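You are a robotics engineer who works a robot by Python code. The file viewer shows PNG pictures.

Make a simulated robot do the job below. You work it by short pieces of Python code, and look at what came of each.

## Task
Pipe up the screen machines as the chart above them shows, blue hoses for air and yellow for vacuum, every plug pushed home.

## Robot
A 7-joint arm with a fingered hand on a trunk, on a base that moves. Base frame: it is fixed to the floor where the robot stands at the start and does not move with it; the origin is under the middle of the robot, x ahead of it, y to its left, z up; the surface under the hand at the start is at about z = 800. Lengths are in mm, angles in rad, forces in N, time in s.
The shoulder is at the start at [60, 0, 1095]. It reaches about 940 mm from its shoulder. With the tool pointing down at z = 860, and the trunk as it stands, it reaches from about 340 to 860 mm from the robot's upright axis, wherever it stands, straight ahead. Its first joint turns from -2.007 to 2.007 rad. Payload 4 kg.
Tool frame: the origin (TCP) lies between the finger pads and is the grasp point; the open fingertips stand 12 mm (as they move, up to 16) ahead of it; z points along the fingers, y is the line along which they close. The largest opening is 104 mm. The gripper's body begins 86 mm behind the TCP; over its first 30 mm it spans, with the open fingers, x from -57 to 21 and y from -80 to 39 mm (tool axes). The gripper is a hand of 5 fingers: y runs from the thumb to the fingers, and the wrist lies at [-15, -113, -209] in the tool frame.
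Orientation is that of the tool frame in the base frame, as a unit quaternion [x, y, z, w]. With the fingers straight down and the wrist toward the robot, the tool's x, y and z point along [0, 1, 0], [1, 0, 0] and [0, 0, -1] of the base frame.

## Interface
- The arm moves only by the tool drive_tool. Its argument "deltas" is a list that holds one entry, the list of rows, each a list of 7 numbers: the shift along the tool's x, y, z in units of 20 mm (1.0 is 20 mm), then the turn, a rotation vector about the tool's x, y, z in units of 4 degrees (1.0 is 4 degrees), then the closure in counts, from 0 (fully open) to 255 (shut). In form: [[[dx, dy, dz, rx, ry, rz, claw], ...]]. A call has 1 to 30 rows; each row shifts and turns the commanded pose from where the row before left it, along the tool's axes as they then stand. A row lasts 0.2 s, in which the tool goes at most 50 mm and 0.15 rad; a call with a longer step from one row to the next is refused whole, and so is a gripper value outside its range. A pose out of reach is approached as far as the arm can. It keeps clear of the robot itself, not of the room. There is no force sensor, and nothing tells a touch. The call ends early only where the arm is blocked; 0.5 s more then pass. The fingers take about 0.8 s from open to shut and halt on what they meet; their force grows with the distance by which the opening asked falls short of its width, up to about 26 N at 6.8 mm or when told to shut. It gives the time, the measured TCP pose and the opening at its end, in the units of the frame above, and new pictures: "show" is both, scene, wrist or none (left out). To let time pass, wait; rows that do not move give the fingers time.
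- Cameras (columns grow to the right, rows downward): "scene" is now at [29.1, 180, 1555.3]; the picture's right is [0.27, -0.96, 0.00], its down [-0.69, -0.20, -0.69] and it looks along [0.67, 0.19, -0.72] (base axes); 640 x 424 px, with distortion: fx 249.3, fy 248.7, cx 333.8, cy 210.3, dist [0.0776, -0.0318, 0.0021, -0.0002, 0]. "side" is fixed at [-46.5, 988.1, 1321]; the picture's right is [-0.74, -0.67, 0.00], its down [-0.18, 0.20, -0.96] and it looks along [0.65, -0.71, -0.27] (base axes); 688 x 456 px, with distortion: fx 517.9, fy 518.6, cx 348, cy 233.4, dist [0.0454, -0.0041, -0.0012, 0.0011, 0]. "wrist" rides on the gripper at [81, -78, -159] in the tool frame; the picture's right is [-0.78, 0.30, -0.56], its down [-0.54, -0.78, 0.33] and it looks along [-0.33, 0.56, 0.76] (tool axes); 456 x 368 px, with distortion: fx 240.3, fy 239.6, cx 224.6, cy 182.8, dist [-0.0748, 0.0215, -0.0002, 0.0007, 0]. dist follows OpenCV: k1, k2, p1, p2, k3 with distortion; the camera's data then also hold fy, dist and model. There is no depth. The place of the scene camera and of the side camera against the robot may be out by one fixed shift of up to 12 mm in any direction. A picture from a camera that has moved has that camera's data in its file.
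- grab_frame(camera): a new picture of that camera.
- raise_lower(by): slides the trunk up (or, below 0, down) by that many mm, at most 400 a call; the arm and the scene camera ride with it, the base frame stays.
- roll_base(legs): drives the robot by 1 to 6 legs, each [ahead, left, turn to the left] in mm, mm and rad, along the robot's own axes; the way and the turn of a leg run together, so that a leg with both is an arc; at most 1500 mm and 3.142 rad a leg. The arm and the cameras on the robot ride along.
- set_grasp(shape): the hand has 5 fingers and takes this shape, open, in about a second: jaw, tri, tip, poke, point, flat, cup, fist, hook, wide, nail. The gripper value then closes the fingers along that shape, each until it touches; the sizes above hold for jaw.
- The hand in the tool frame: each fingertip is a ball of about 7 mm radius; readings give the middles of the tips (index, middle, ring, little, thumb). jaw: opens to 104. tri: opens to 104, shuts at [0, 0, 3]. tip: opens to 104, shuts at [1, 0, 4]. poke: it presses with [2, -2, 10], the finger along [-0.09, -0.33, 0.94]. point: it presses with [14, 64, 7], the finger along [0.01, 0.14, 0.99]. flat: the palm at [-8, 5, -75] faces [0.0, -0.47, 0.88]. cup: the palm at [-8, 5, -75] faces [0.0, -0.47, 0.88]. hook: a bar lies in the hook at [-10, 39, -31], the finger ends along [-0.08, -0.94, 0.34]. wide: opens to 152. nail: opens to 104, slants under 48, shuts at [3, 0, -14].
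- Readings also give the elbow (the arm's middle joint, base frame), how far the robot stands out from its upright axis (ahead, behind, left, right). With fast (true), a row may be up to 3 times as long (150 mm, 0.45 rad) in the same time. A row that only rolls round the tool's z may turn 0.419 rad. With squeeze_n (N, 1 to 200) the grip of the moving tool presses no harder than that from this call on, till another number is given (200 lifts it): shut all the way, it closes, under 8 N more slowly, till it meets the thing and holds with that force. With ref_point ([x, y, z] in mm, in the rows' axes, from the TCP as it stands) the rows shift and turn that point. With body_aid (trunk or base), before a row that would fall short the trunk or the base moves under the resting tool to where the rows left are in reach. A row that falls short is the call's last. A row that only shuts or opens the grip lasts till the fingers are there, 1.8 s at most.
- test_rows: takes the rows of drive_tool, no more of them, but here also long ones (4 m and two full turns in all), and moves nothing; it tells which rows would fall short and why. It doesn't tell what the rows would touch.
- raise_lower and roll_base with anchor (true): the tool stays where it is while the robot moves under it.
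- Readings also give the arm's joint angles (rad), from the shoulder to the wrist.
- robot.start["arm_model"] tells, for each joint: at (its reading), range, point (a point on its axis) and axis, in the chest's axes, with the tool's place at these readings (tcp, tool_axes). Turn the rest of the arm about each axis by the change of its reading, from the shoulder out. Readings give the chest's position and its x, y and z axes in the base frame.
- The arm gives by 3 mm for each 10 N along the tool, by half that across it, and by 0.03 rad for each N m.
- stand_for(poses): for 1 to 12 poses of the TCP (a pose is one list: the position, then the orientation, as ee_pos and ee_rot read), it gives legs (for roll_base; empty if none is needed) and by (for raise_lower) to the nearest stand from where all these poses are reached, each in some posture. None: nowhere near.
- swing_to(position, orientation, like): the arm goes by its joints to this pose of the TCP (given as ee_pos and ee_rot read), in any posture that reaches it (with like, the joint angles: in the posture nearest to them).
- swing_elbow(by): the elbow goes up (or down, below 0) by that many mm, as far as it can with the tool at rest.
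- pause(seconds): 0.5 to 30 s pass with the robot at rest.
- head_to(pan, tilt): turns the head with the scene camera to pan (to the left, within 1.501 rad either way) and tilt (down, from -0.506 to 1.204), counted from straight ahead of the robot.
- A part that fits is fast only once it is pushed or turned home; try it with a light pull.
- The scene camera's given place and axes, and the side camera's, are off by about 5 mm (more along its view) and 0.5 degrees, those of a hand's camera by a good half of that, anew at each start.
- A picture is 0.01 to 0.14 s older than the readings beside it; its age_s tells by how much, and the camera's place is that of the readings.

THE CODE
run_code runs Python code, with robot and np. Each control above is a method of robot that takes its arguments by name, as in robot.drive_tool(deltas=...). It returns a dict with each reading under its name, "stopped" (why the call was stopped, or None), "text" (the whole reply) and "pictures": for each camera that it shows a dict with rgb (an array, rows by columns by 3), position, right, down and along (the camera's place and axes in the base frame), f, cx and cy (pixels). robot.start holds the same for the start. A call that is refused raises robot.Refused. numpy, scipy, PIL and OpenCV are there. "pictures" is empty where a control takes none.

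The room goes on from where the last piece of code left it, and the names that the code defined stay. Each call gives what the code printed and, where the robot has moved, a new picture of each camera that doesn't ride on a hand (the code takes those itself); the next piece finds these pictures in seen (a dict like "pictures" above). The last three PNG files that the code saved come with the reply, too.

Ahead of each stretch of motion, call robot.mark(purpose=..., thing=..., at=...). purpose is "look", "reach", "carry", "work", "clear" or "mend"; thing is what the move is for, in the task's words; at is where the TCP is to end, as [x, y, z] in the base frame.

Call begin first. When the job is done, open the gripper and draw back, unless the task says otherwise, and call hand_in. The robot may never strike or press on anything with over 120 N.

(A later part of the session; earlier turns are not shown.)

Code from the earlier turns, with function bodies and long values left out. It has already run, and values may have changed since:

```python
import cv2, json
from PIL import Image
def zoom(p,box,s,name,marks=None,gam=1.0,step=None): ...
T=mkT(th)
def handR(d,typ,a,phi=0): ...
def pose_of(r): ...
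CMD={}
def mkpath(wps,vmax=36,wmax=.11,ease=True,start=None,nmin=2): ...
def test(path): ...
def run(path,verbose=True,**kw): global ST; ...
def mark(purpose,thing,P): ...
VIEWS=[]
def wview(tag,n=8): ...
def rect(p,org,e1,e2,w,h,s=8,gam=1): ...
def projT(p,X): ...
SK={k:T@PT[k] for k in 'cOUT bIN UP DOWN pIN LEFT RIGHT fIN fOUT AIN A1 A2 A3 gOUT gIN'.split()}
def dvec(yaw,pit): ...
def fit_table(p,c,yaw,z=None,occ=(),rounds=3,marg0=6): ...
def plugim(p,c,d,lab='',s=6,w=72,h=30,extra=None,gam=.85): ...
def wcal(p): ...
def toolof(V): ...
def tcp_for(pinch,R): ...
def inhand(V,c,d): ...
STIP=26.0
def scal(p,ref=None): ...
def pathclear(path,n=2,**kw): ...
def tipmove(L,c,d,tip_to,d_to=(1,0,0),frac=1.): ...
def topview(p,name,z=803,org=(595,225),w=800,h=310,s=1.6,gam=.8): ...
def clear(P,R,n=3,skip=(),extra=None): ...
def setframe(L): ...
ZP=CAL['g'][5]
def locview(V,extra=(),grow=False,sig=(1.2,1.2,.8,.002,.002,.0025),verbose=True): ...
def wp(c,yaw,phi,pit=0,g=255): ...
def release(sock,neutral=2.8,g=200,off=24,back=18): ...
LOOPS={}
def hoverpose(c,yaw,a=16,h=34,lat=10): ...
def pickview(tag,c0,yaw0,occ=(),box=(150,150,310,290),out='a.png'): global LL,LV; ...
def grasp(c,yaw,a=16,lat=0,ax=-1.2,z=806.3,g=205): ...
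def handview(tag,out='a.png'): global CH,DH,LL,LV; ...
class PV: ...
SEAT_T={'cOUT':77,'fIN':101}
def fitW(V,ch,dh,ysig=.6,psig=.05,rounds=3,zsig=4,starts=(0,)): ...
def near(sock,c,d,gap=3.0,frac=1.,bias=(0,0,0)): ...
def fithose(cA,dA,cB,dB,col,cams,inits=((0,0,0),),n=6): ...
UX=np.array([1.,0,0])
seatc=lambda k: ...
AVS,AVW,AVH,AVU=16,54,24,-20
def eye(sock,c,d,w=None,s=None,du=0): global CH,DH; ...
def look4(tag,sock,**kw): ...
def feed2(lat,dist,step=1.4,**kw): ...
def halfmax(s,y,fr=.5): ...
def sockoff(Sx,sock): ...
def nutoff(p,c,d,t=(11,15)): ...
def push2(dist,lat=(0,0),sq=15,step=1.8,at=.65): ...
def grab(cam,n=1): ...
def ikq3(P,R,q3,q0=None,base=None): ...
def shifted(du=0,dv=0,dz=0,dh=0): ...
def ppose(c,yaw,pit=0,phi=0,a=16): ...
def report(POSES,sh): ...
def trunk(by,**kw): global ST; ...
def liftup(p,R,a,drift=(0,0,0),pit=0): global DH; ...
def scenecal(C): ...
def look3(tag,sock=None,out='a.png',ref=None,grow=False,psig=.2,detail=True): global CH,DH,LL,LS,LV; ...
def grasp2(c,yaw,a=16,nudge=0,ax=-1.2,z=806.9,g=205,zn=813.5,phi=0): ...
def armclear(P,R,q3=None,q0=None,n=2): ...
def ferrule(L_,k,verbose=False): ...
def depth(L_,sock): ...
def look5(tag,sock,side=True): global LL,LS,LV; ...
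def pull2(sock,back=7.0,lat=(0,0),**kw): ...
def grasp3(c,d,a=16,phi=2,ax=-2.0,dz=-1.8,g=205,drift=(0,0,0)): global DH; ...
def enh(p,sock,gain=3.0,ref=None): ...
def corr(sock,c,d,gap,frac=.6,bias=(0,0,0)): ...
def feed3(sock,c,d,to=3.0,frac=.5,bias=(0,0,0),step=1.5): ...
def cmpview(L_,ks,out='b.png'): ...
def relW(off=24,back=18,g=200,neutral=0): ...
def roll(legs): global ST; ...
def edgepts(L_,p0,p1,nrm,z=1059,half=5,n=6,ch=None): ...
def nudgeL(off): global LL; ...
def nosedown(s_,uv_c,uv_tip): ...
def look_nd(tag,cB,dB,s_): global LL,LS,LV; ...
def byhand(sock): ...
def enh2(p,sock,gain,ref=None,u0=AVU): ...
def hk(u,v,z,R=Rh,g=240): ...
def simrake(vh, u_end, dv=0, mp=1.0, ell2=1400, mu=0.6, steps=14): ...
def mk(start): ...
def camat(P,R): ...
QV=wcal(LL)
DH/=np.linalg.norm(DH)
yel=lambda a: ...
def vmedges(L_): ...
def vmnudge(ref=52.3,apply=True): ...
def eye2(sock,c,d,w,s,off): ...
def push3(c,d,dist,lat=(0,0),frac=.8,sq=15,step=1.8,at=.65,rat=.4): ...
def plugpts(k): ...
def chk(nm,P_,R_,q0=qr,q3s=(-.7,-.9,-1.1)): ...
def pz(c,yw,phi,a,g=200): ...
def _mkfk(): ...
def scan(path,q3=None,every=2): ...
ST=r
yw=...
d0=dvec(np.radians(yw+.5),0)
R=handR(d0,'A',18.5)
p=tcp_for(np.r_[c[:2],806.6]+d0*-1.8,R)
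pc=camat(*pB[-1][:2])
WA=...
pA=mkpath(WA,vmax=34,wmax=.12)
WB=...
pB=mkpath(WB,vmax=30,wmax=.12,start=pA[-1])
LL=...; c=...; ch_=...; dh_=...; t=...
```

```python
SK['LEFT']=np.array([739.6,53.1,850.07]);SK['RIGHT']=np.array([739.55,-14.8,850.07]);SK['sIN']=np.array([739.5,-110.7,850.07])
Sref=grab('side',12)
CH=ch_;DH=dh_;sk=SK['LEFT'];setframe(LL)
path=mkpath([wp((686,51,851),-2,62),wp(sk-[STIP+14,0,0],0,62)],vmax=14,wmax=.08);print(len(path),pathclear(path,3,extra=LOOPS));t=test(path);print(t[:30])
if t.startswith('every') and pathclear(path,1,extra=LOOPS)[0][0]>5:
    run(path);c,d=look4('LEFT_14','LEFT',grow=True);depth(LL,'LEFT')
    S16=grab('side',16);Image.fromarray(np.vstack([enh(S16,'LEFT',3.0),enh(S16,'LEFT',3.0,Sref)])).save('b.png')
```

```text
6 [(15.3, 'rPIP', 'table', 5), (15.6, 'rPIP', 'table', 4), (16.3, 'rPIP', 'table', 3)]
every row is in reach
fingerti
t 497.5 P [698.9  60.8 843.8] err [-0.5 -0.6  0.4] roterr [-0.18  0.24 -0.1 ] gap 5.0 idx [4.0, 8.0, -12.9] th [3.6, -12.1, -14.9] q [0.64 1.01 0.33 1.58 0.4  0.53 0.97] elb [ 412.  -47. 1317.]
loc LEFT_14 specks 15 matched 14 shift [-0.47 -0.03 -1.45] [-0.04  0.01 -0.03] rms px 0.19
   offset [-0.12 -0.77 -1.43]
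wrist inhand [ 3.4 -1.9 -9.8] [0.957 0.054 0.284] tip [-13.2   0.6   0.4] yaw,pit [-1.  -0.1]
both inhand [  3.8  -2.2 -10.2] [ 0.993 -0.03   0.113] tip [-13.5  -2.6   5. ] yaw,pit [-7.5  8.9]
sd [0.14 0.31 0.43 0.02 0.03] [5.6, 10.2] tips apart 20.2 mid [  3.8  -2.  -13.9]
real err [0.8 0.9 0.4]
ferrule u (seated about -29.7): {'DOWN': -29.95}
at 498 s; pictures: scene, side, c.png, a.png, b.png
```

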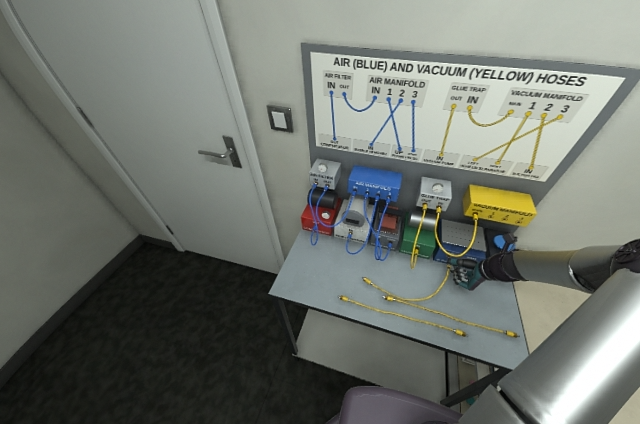

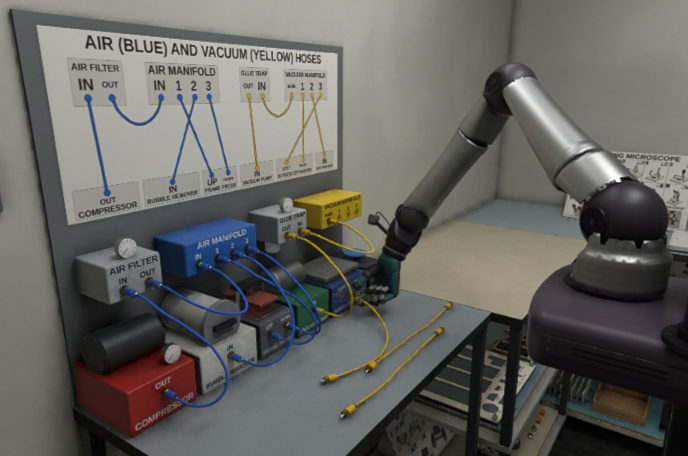

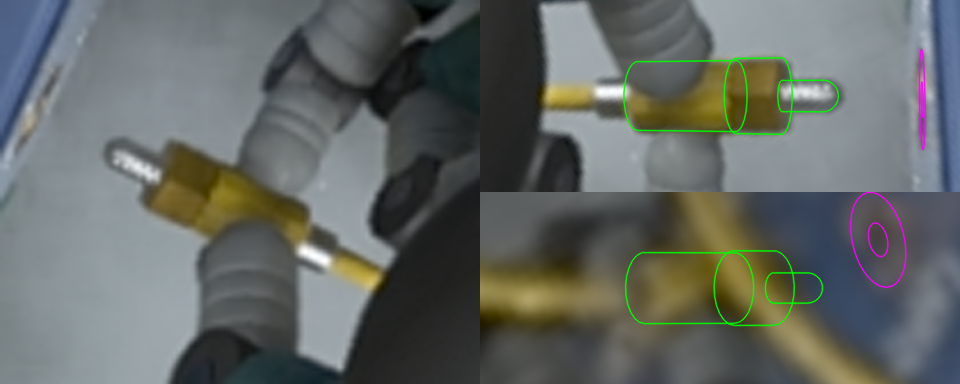

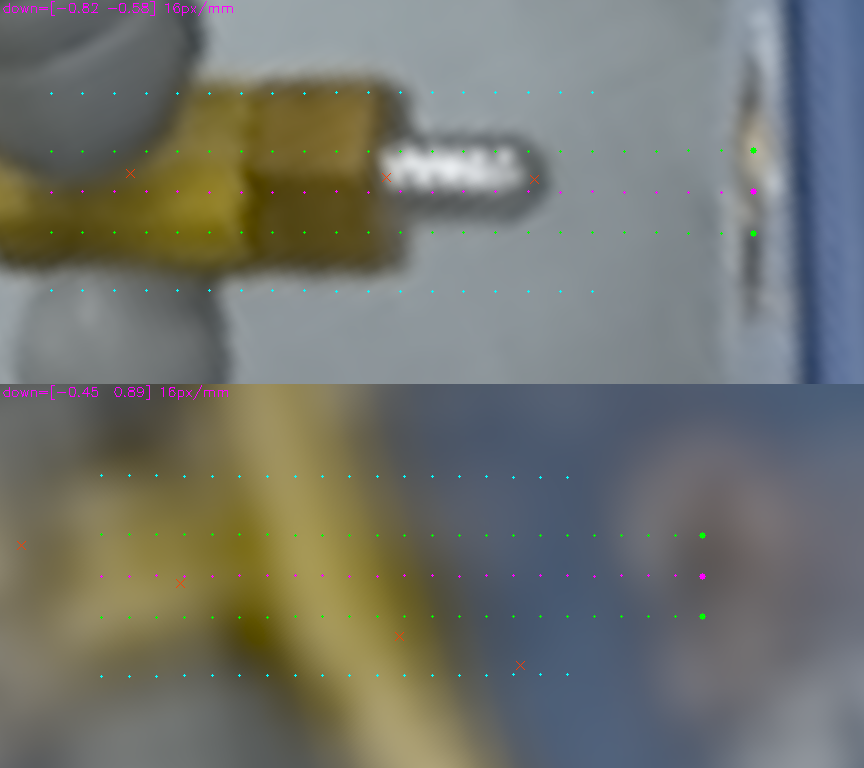

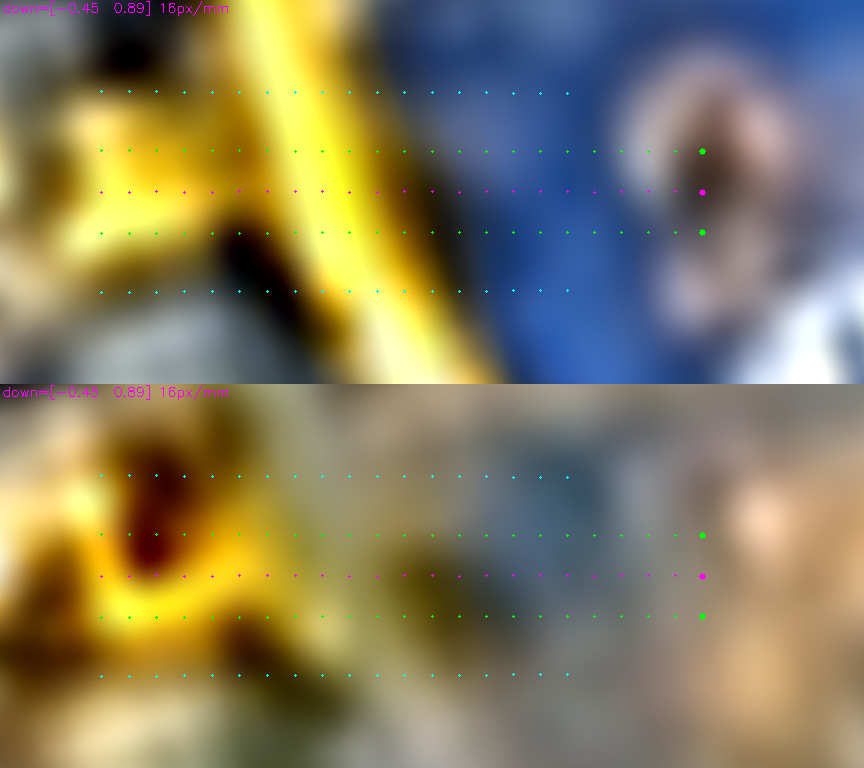

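```python
S16=grab('side',30);C16=grab('scene',30)
a=enh2(S16,'LEFT',2.6,None,u0=AVU-22);b=enh2(S16,'LEFT',2.6,None,u0=AVU)
Sr=[v['S'] for v in VIEWS if v['tag']=='MAIN_3'][0]
b2=enh2(S16,'LEFT',4,Sr,u0=AVU)
Image.fromarray(np.vstack([a,b,b2])).save('a.png')
zoom(S16,(325,280,385,320),15,'b.png',gam=.7)
cw,dw,sd_,e=fitW(LL,CH,DH,rounds=4); print(AVU,AVW)
```

```text
-20 54
at 498 s; pictures: a.png, b.png
```

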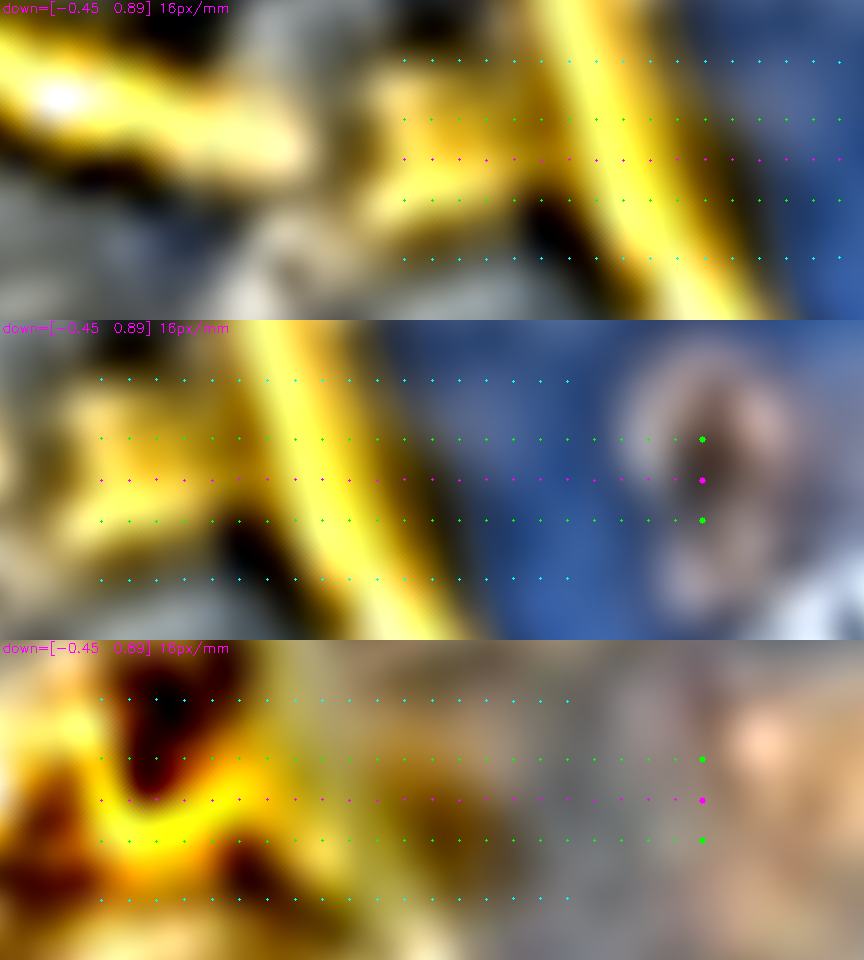

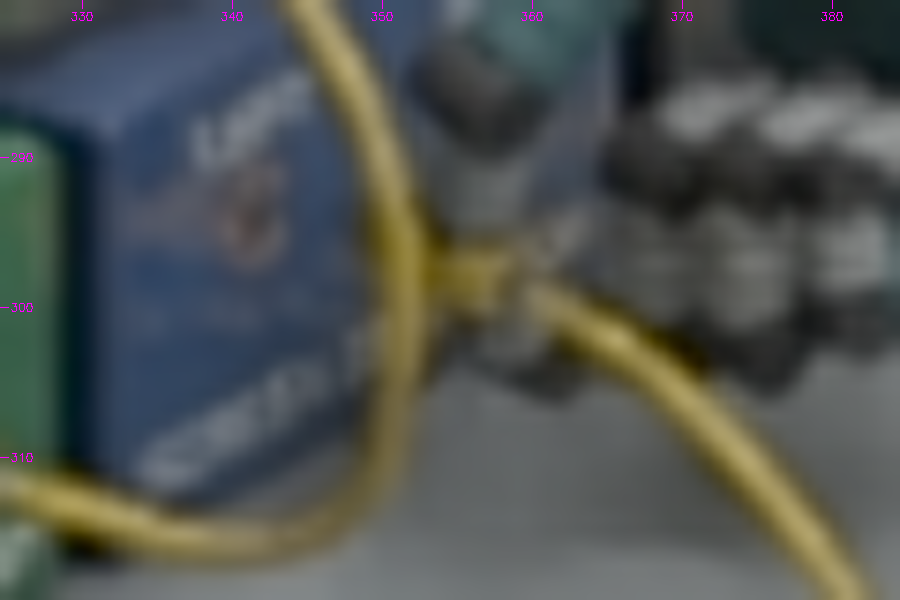

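```python
c,d=eye('LEFT',cw,dw,w=((130,174),(530,177)),s=((-20,563),(440,591)))
for fr in(0,.6,1):
    P1,R1=tipmove(LL,c,d,SK['LEFT']+[12.8,0,0],frac=fr);print(fr,clear(P1-(CMD['P']-toolof(LL)[0]),R1,5,extra=LOOPS))
CH0,DH0=CH.copy(),DH.copy()
mark('work','push the yellow plug home in screen separator LEFT',SK['LEFT']-[16,-10,6])
near('LEFT',c,d,gap=3.0,frac=.6,bias=(0,0,0));c,d=look4('LEFT_3','LEFT',grow=True);depth(LL,'LEFT');byhand('LEFT')
S16=grab('side',24);Image.fromarray(np.vstack([enh(S16,'LEFT',3.0),enh(S16,'LEFT',4.0,Sr)])).save('b.png')
```

```text
eye tip [-13.    0.    1.5] yaw,pit [-2.2  2.2] inhand [ 3.6 -1.9 -9.8] [0.968 0.028 0.248]
0 [(4.8, 'iDIP', 'low'), (6.4, 'iPIP', 'low'), (6.5, 'iTip', 'low'), (8.4, 'thIP', 'low'), (8.5, 'thTip', 'low')]
0.6 [(4.7, 'iDIP', 'low'), (5.9, 'iPIP', 'low'), (6.5, 'iTip', 'low'), (8.0, 'thIP', 'low'), (8.3, 'thTip', 'low')]
1 [(4.7, 'iDIP', 'low'), (5.5, 'iPIP', 'low'), (6.5, 'iTip', 'low'), (7.7, 'thIP', 'low'), (8.1, 'thTip', 'low')]
[(15.0, 'mPIP', 'table', 1), (15.0, 'mPIP', 'table', 2)]
t 498.8 P [708.4  62.  843.5] err [-0.7  1.3  1. ] roterr [0.2  0.03 0.02] gap 5.0 idx [4.0, 8.0, -12.9] th [3.6, -12.1, -14.9] q [0.61 1.03 0.3  1.52 0.39 0.59 1.  ] elb [ 419.  -41. 1314.]
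loc LEFT_3 specks 13 matched 12 shift [ 0.52 -0.09  0.87] [ 0.01  0.03 -0.03] rms px 0.13
   offset [0.83 0.33 0.44]
wrist inhand [ 3.3 -1.9 -9.8] [0.965 0.043 0.259] tip [-3.7  0.4 -0.8] yaw,pit [-0.6 -0.1]
both inhand [ 2.9 -1.5 -9.1] [0.967 0.039 0.251] tip [-3.9  0.8 -1.3] yaw,pit [-0.9  0.3]
sd [0.12 0.21 0.28 0.01 0.02] [5.5, 6.4] tips apart 20.2 mid [  3.8  -2.  -13.9]
real err [0.4 1.2 0.2]
ferrule u (seated about -29.7): {'DOWN': -29.5}
tip by kept in-hand pose [-3.4  0.3 -0.2]
at 499 s; pictures: scene, side, c.png, a.png, b.png
```

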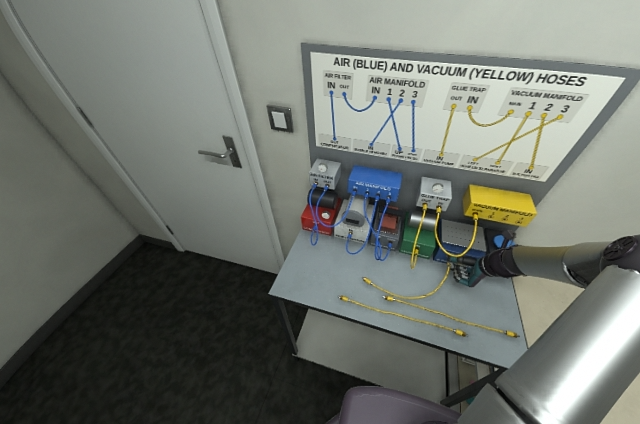

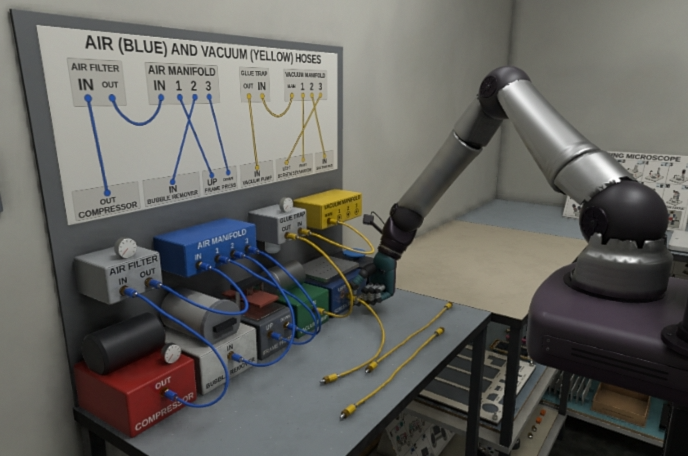

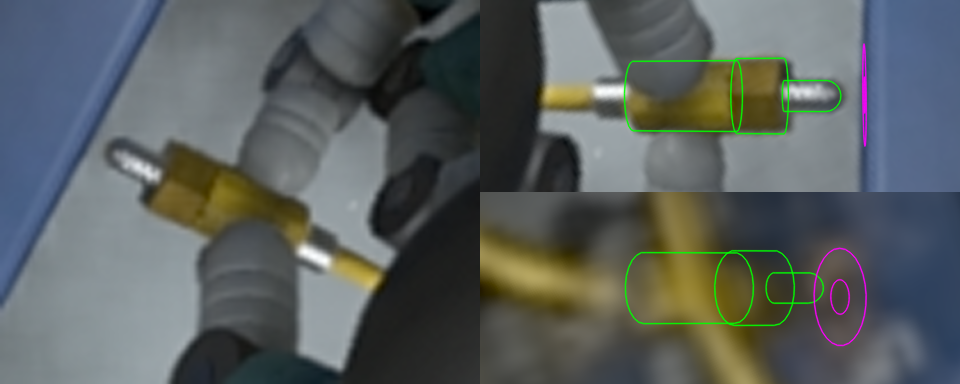

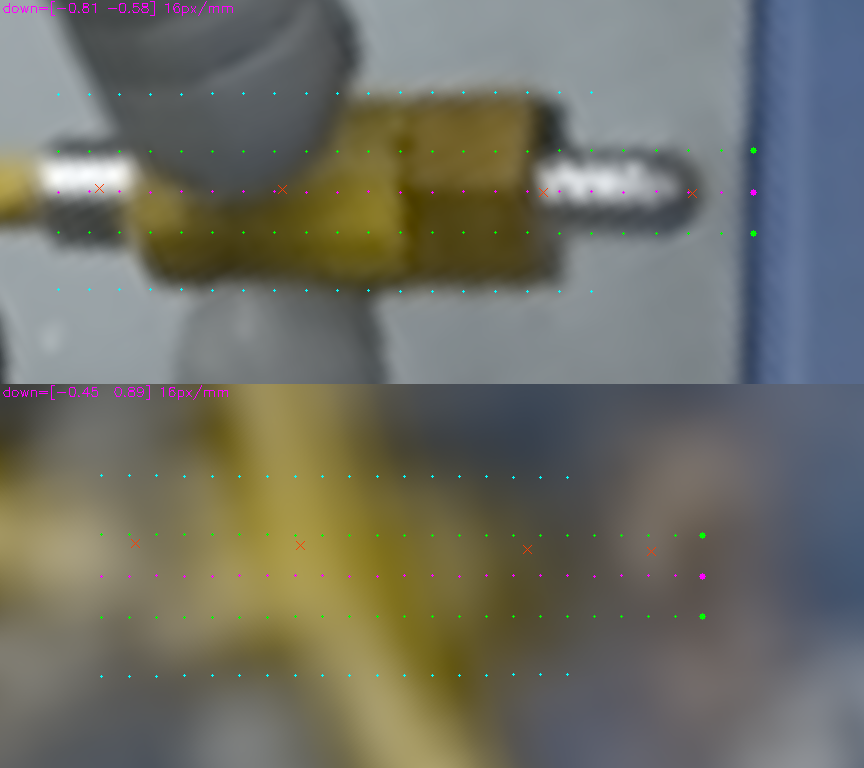

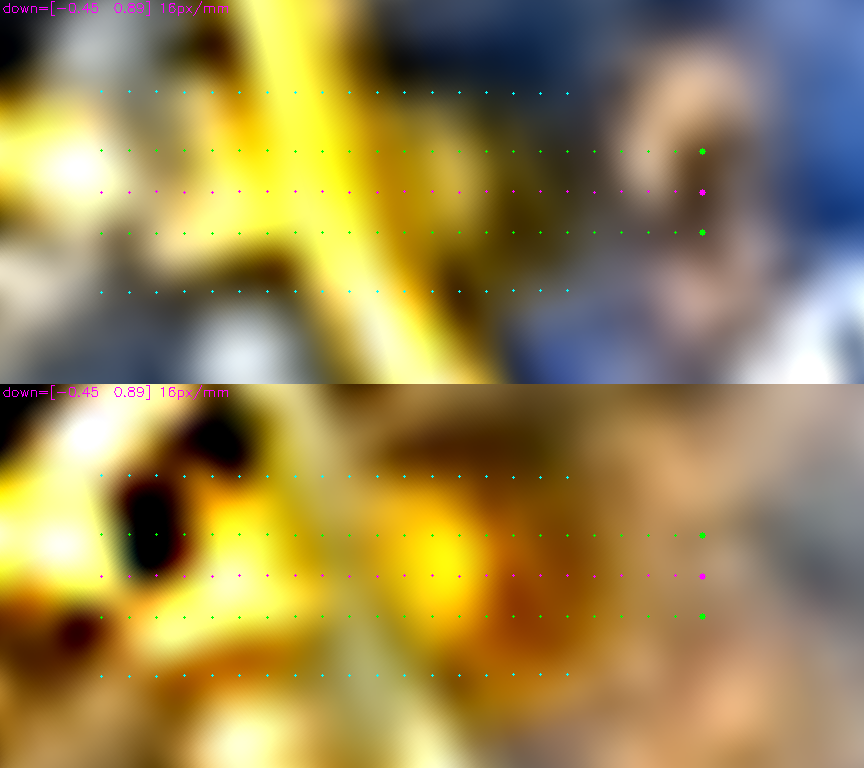

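```python
feed2((.2,.1),6.8);look5('LEFT_f','LEFT')
S16=grab('side',16);Image.fromarray(np.vstack([enh(S16,'LEFT',3.0),enh(S16,'LEFT',4.0,Sr)])).save('b.png')
```

```text
t 500.6 P [715.5  63.2 841.1] err [-0.4  2.3 -1.5] roterr [ 0.06  0.12 -0.09] gap 5.1 idx [4.0, 8.0, -12.9] th [3.0, -12.5, -15.2] q [0.61 1.04 0.31 1.5  0.36 0.6  1.02] elb [ 422.  -42. 1311.]
loc LEFT_f specks 13 matched 11 shift [ 0.29 -0.3   0.26] [ 0.05  0.09 -0.05] rms px 0.16
   offset [ 0.43 -0.62  0.39]
real err [-0.3  1.7 -0.5] tip by in-hand [ 2.2  1.4 -2. ]
seat -7.99 inhand [  2.7  -2.8 -11.6]
ferrule u (seated about -29.7): {'DOWN': -29.35}
at 501 s; pictures: scene, side, a.png, b.png
```

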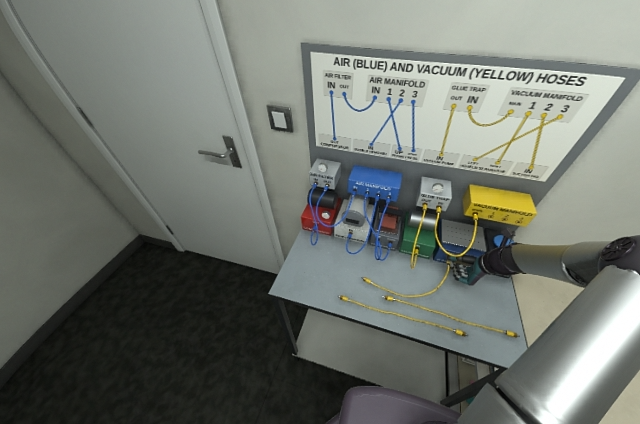

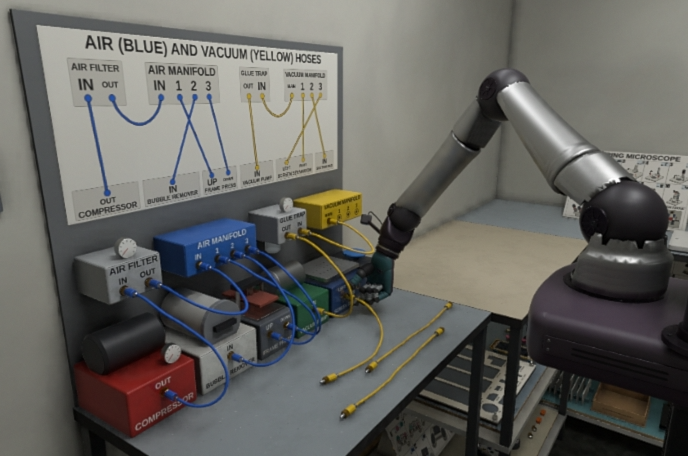

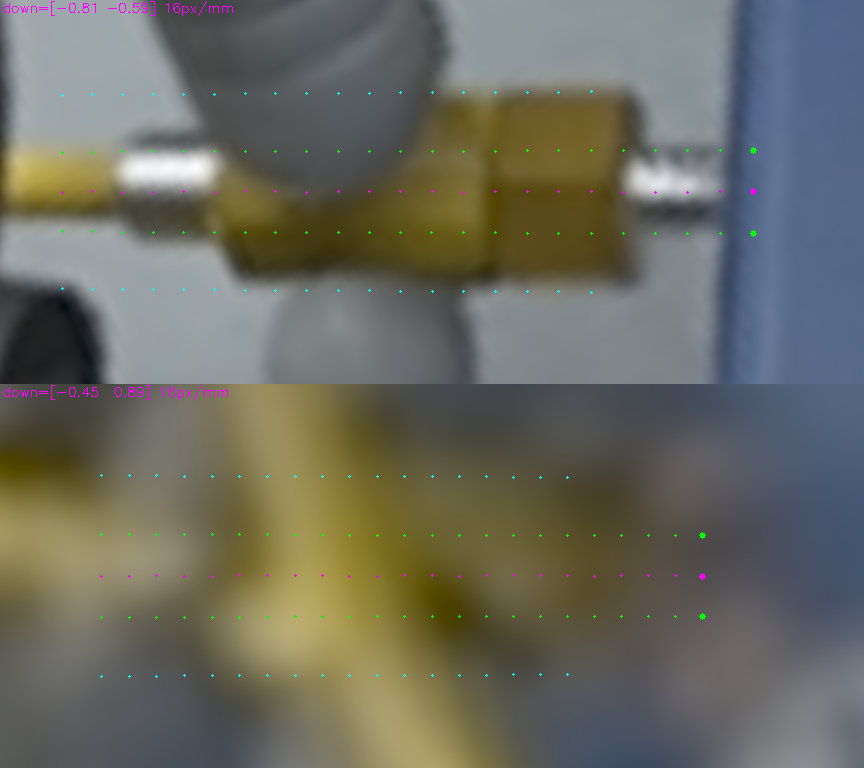

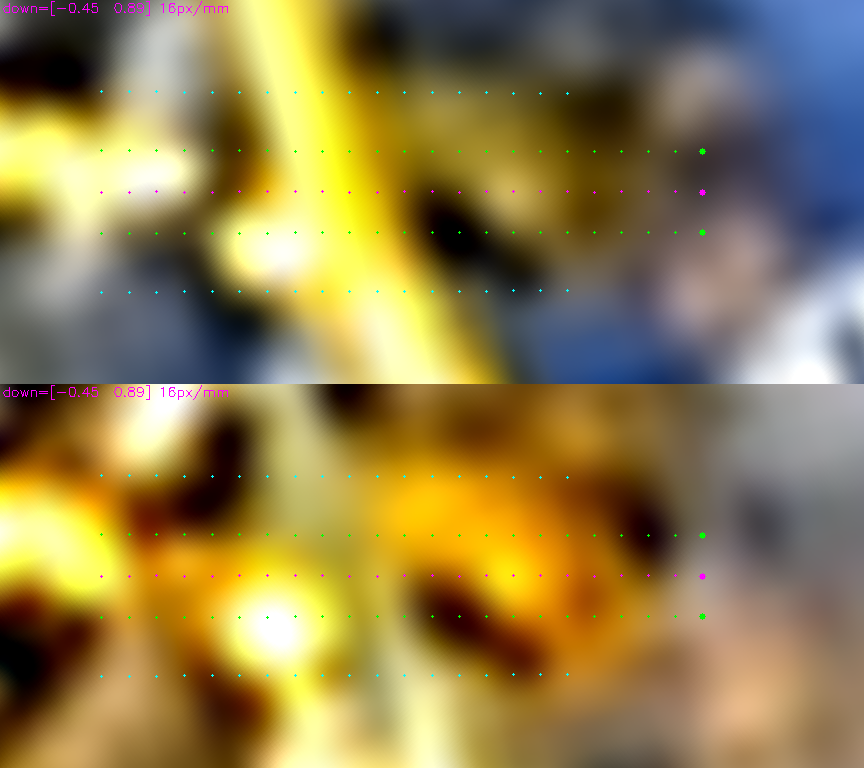

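```python
push2(13,(-1.3,1.8),sq=15);look5('LEFT_p','LEFT')
print(clear(*toolof(LL),4,extra=LOOPS))
```

```text
t 502.7 P [726.2  60.7 843.2] err [-2.6  1.1 -1.2] roterr [ 0.06  0.12 -0.09] gap 4.2 idx [4.0, 8.0, -12.9] th [1.8, -12.4, -14.8] q [0.59 1.06 0.3  1.45 0.36 0.63 1.04] elb [ 427.  -39. 1305.]
loc LEFT_p specks 13 matched 12 shift [-0.31  0.29 -0.2 ] [-0.04 -0.07  0.09] rms px 0.18
   offset [-0.13  0.2  -0.08]
real err [-2.4  1.5 -1.3] tip by in-hand [13.2  0.1 -1. ]
seat -1.09 inhand [ -1.5  -2.1 -11.8]
ferrule u (seated about -29.7): {'LEFT': -29.75, 'DOWN': -29.65}
[(4.0, 'iDIP', 'low'), (5.2, 'iPIP', 'low'), (5.7, 'iTip', 'low'), (7.1, 'thIP', 'low')]
at 503 s; pictures: scene, side, a.png
```

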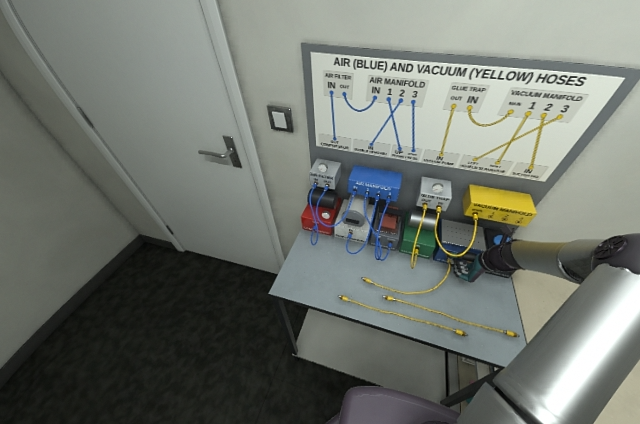

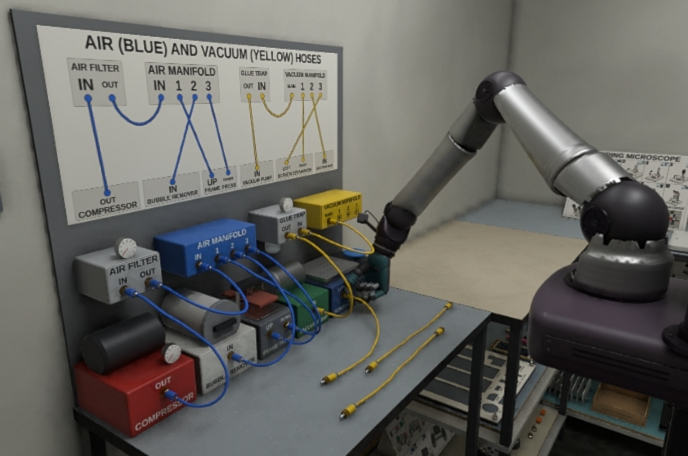

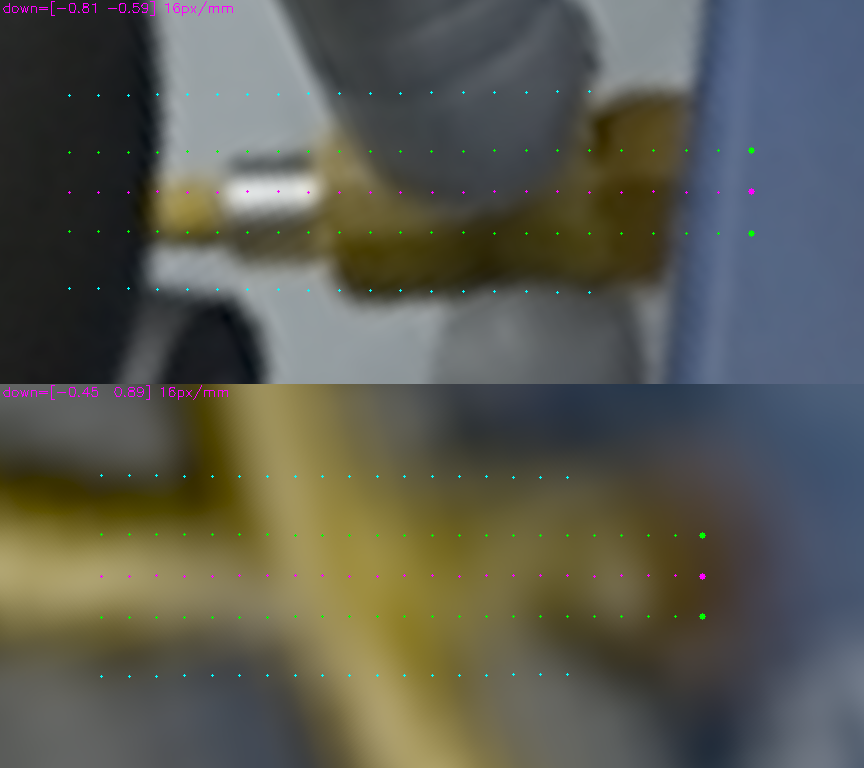

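```python
mark('work','yellow hose plug at screen separator LEFT: light pull check',CMD['P']-[9,0,0])
pull2('LEFT',9.0,(.6,-.2))
C=grab('scene',6);S=grab('side',6);Cc=scenecal(C);s_=scal(S)
a=topview(Cc,None,z=805,org=(600,110),w=620,h=310,s=1.6)
b=topview(s_,None,z=805,org=(600,110),w=620,h=310,s=1.6)
Image.fromarray(np.vstack([a,b])).save('b.png')
```

```text
t 504.1 P [722.7  60.9 844.6] err [2.9 0.6 0.4] roterr [ 0.03 -0.07 -0.21] gap 4.2 idx [4.0, 8.0, -12.9] th [5.4, -11.7, -14.8] q [0.6  1.05 0.31 1.48 0.36 0.61 1.03] elb [ 426.  -41. 1308.]
seat pulled -1.33 tool moved [-3.22  0.92  1.32] real err [3.4 1.9 0.3]
ferrule u (seated about -29.7): {'LEFT': -29.6, 'DOWN': -29.2}
at 504 s; pictures: scene, side, a.png, b.png
```

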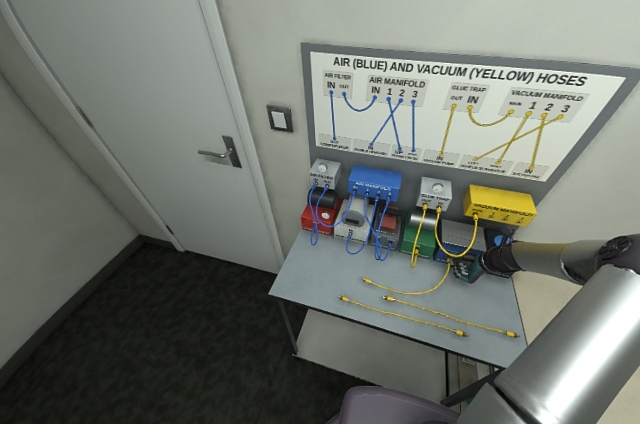

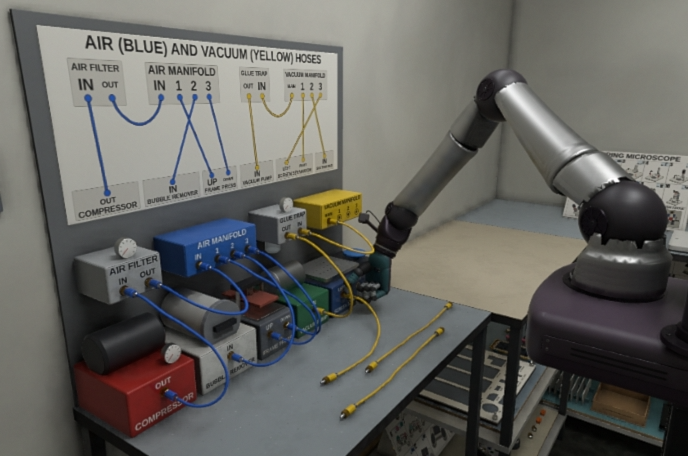

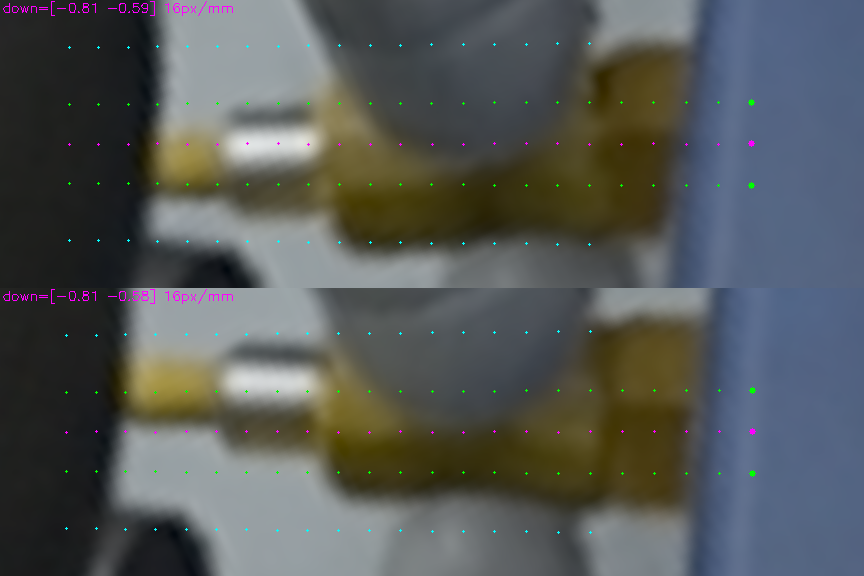

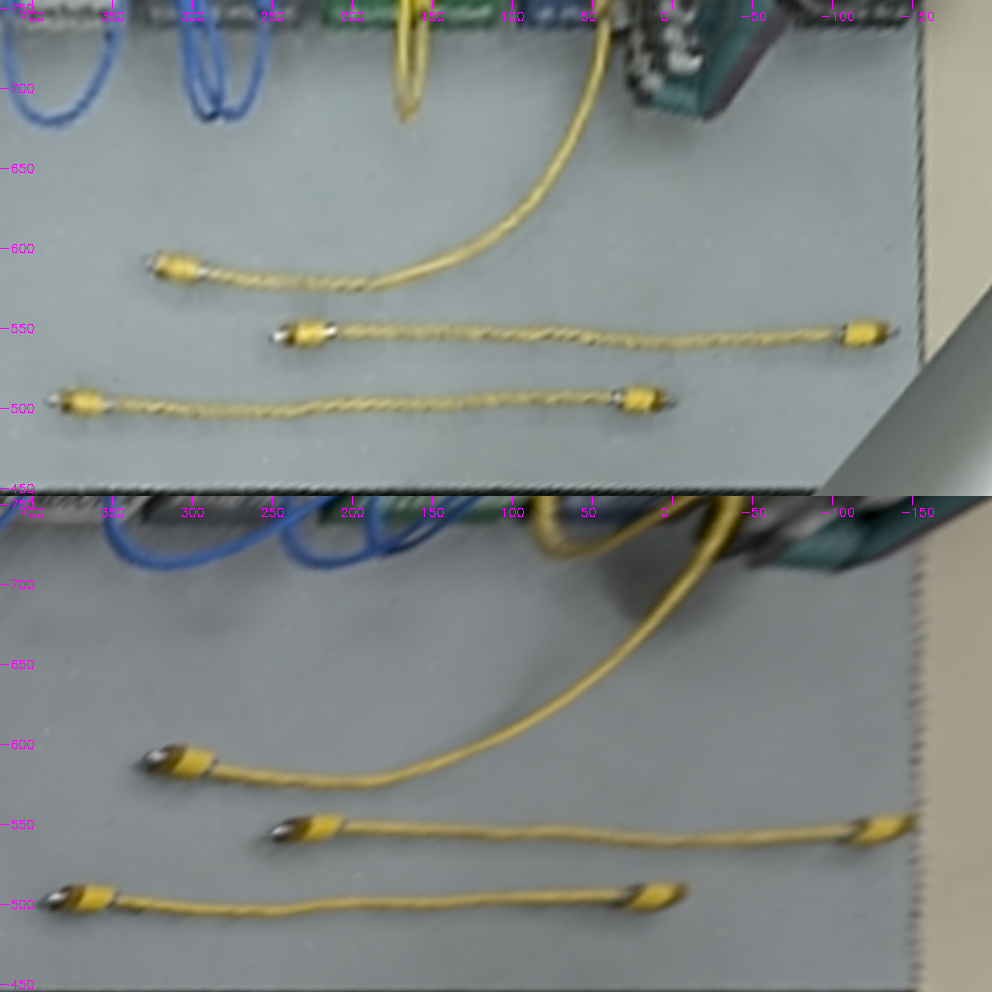

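```python
SEAT_T['LEFT']=ST['time']
cF1=np.array([588,307,ZP]);cF1,yF1,e=fit_table(s_,cF1,np.radians(80),z=ZP,rounds=3,marg0=6);print(np.round(cF1,1),np.degrees(yF1),e)
XA=fithose(seatc('LEFT'),UX,cF1,dvec(yF1,0),'y',[s_,Cc],inits=((0,0,0),));print(np.round(XA[::6]));LOOPS['A']=(XA,2.5);LOOPS['pl_LEFT']=plugpts('LEFT')
cY4,yY4,e=fit_table(QV,np.r_[547,-118,ZP],np.radians(-88),z=ZP,rounds=3,marg0=6);yY4=np.degrees(yY4);print(np.round(cY4,1),yY4,e)
W=relW(neutral=3.2);W[1]=(W[1][0]+[0,0,8],W[1][1],200)
Hv=hoverpose(cY4,yY4,a=17,h=28,lat=3)
wpsA=W+[pz((640,-40,885),-30,40,16),pz((562,-108,868),-78,8,17,205),Hv]
path=mkpath(wpsA,vmax=36,wmax=.12,start=(CMD['P']+[3.2,0,0],CMD['R'],200))
print(len(path),pathclear(path[2:],4,extra=LOOPS),test(path));scan(path,-.6,3)
```

```text
[586.1 306.3 806.4] 76.55286198569719 4.671839379422721
[[708.  53. 850.]
 [676.  59. 847.]
 [649.  71. 842.]
 [624.  86. 834.]
 [605. 106. 826.]
 [591. 130. 819.]
 [581. 159. 813.]
 [575. 191. 809.]
 [575. 226. 807.]
 [578. 262. 807.]]
[ 545.  -119.9  806.4] -87.83635848520962 3.67575659778678
19 [(27.0, 'iTip', 'table', 16), (33.8, 'iTip', 'table', 15), (34.3, 'iTip', 'pl_LEFT', 0), (47.7, 'iTip', 'table', 14)] every row is in reach
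fingertips at the last pose, as now bent (base frame): [[551.0, -52.0, 834.0], [557.0, -26.0, 875.0], [556.0, -8.0, 875.0], [555.0, 5.0, 878.0], [571.0, -49.0, 836.0]]
0 [721.  50. 849.] [(79.6, 'g-M')] [(3.1, 'iTip', 'pl_LEFT')] [ 0.01  1.12 -0.6   1.47  1.3   1.04  0.54] 0.0
3 [680.  13. 871.] [(116.5, 'g-M')] [(50.1, 'mPIP', 'table')] [ 0.    0.95 -0.6   1.68  1.22  0.85  0.64] 0.0
6 [653. -26. 873.] [(122.5, 'g-M')] [(61.8, 'rPIP', 'table')] [-0.06  0.85 -0.6   1.83  1.04  0.56  1.  ] 0.0
9 [623. -57. 872.] [(112.3, 'g-M')] [(68.9, 'iDIP', 'table')] [-0.11  0.83 -0.6   1.83  0.51  0.51  1.75] 0.0
12 [593. -85. 866.] [(88.5, 'g-M')] [(68.9, 'iDIP', 'table')] [-0.13  0.89 -0.6   1.76  0.16  0.69  2.34] 0.0
15 [ 565. -109.  854.] [(57.8, 'g-M')] [(59.2, 'iTip', 'table')] [-0.11  1.01 -0.6   1.62  0.05  0.94  2.69] 0.0
18 [ 547. -122.  821.] [(43.9, 'g-M')] [(27.0, 'iTip', 'table')] [-0.05  1.18 -0.6   1.44  0.1   1.15  2.79] 0.0
at 504 s; pictures: scene, side
```

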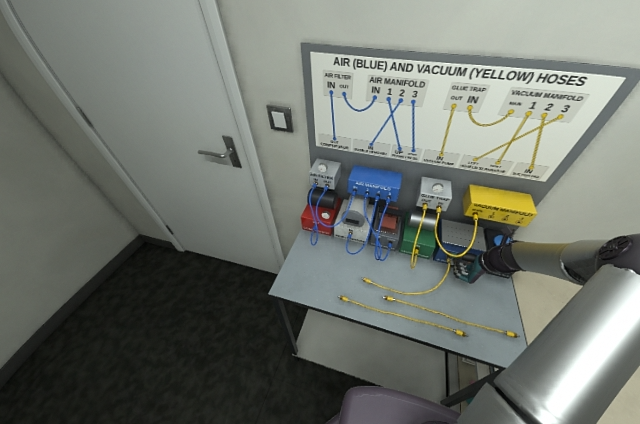

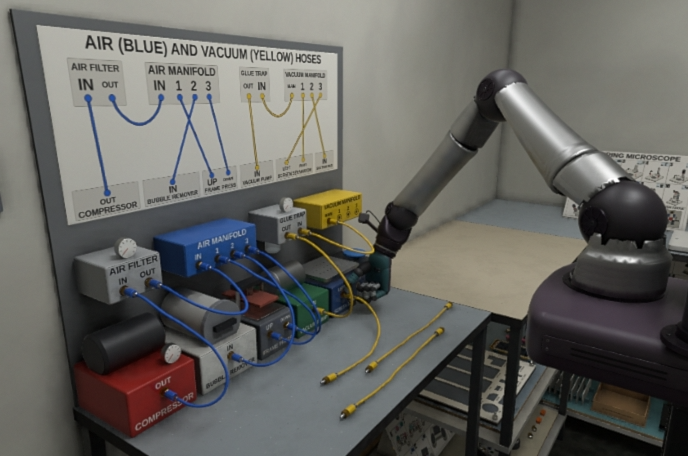

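```python
mark('clear','let go of the plug in screen separator LEFT',CMD['P']+[-20,-25,15])
release('LEFT',neutral=3.2)
mark('reach','yellow hose plug for screen separator RIGHT',ppose(np.r_[cY4[:2],807],yY4,a=17)[0])
path=mkpath(wpsA,vmax=36,wmax=.12);run(path)
c,yw=pickview('y4r',cY4,yY4)
P_,R_=ppose(np.r_[c[:2],807],yw,0,0,17);print(clear(P_,R_,2,extra=LOOPS,skip=('table',)),armclear(P_,R_),test([(P_,R_,205)])[:100])
```

```text
t 510.7 P [ 548.7 -121.3  819.6] err [ 1.4  0.6 -1.3] roterr [ 0.02 -0.08 -0.08] gap 21.9 idx [2.7, 17.4, -14.2] th [2.4, -19.2, -15.2] q [-0.14  1.26 -0.78  1.44  0.29  1.18  2.65] elb [ 497.  179. 1241.]
loc y4r specks 14 matched 13 shift [0.09 0.01 0.29] [-0.02  0.04 -0.09] rms px 0.11
   offset [0.6  1.15 0.19]
plug [ 544.8 -120.3  806.4] yaw -89.4 rms 5.4
[(55.1, 'wrist', 'g-M'), (79.7, 'wrist', 'plate')] [(32.0, 'g-M'), (75.7, 'plate')] every row is in reach
fingertips at the last pose, as now bent (base frame): [[538.0, -53.0, 806.0],
at 511 s; pictures: scene, side, a.png
```

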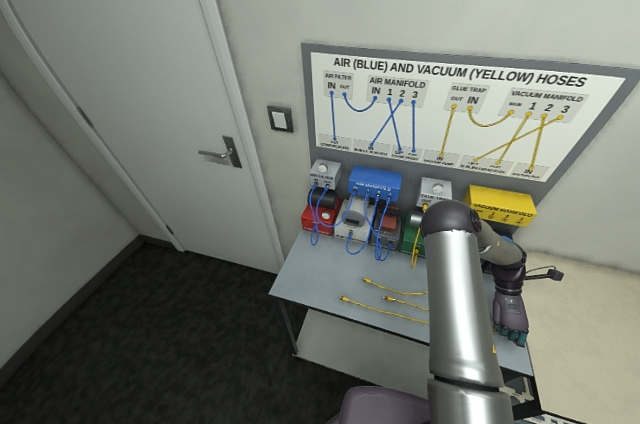

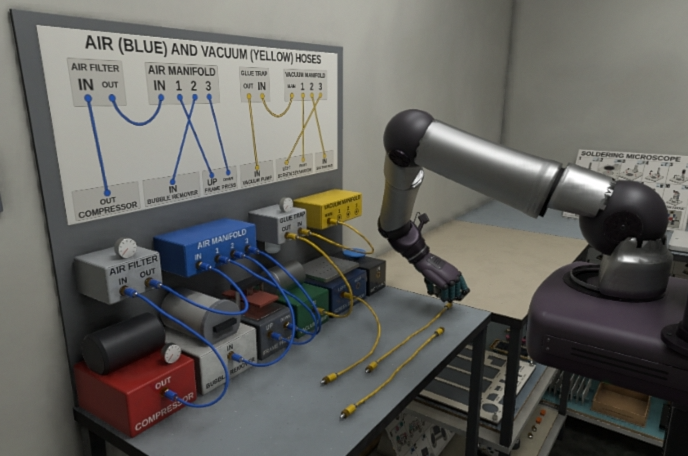

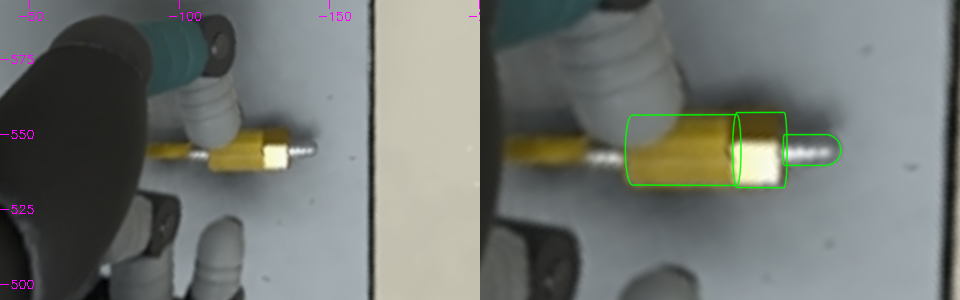

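```python
p,R=grasp(c,yw+.6,a=17,ax=-1.7,z=806.7)
mark('carry','yellow hose plug to screen separator RIGHT',SK['RIGHT']-[30,-12,8])
liftup(p,R,17,drift=(4,3,0));c,d=handview('holdY4R')
sk=SK['RIGHT']
W=[wp((578,-100,856),-70,16,0),wp((622,-55,860),-40,40,0),wp((664,-24,855),-14,58,0)]
pA=mkpath(W,vmax=26,wmax=.12);print(len(pA),pathclear(pA,3,extra=LOOPS),test(pA)[:30]);scan(pA,None,4)
Pl,Rl=toolof(LL);q=wcal(LL);pc=camat(*pA[-1][:2]);print(np.round(T@pc['position']),np.round(projT(pc,np.array([SK[k] for k in('LEFT','RIGHT','sIN')]))))
print(clear(*wp(sk-[STIP-12.8,0,0],0,62)[:2],5,extra=LOOPS))
```

```text
[(49.3, 'wrist', 'g-M', 0), (50.3, 'wrist', 'g-M', 1)]
t 512.8 P [ 545.4 -121.6  793.3] err [ 1.4 -0.9  1.2] roterr [-0.03  0.22  0.12] gap 7.0 idx [4.0, 7.7, -11.8] th [3.6, -16.3, -14.3] q [-0.13  1.32 -0.75  1.41  0.31  1.15  2.67] elb [ 506.  173. 1220.]
t 514.3 P [ 546.9 -117.2  819.9] err [-1.1  0.5 -1.2] roterr [-0.04  0.06  0.15] gap 7.8 idx [3.8, 9.3, -12.6] th [3.5, -14.0, -16.6] q [-0.15  1.27 -0.78  1.44  0.3   1.19  2.66] elb [ 503.  179. 1238.]
inhand [  1.5  -2.2 -12.9] [ 0.958 -0.035  0.286] [6.3] mid [  3.6  -2.3 -14.6] apart 23.6
16 [(22.1, 'mPIP', 'table', 15), (23.6, 'mPIP', 'table', 14), (26.4, 'mPIP', 'table', 13)] every row is in reach
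fingerti
0 [ 551. -117.  824.] [(40.2, 'g-M')] [(29.8, 'iTip', 'table')] [-0.16  1.24 -0.78  1.46  0.3   1.15  2.65] 0.0
4 [584. -99. 844.] [(73.6, 'g-M')] [(47.5, 'iTip', 'table')] [-0.23  1.05 -0.78  1.72  0.42  0.74  2.31] 0.0
8 [617. -63. 849.] [(111.4, 'g-M')] [(43.4, 'iDIP', 'table')] [-0.21  0.97 -0.78  1.86  1.01  0.56  1.45] 0.0
12 [651. -30. 848.] [(135.2, 'g-M')] [(30.4, 'mPIP', 'table')] [-0.1   1.04 -0.78  1.79  1.42  0.83  0.74] 0.0
15 [668. -15. 846.] [(136.4, 'g-M')] [(22.1, 'mPIP', 'table')] [-0.03  1.12 -0.78  1.67  1.47  1.04  0.57] 0.0
[ 679. -130. 1003.] [[137. 277.]
 [137. 216.]
 [139.  88.]]
[(2.8, 'thIP', 'low'), (4.0, 'iDIP', 'low'), (4.3, 'iTip', 'low'), (4.6, 'thMid', 'low'), (4.7, 'thTip', 'low')]
at 514 s; pictures: scene, side, a.png
```

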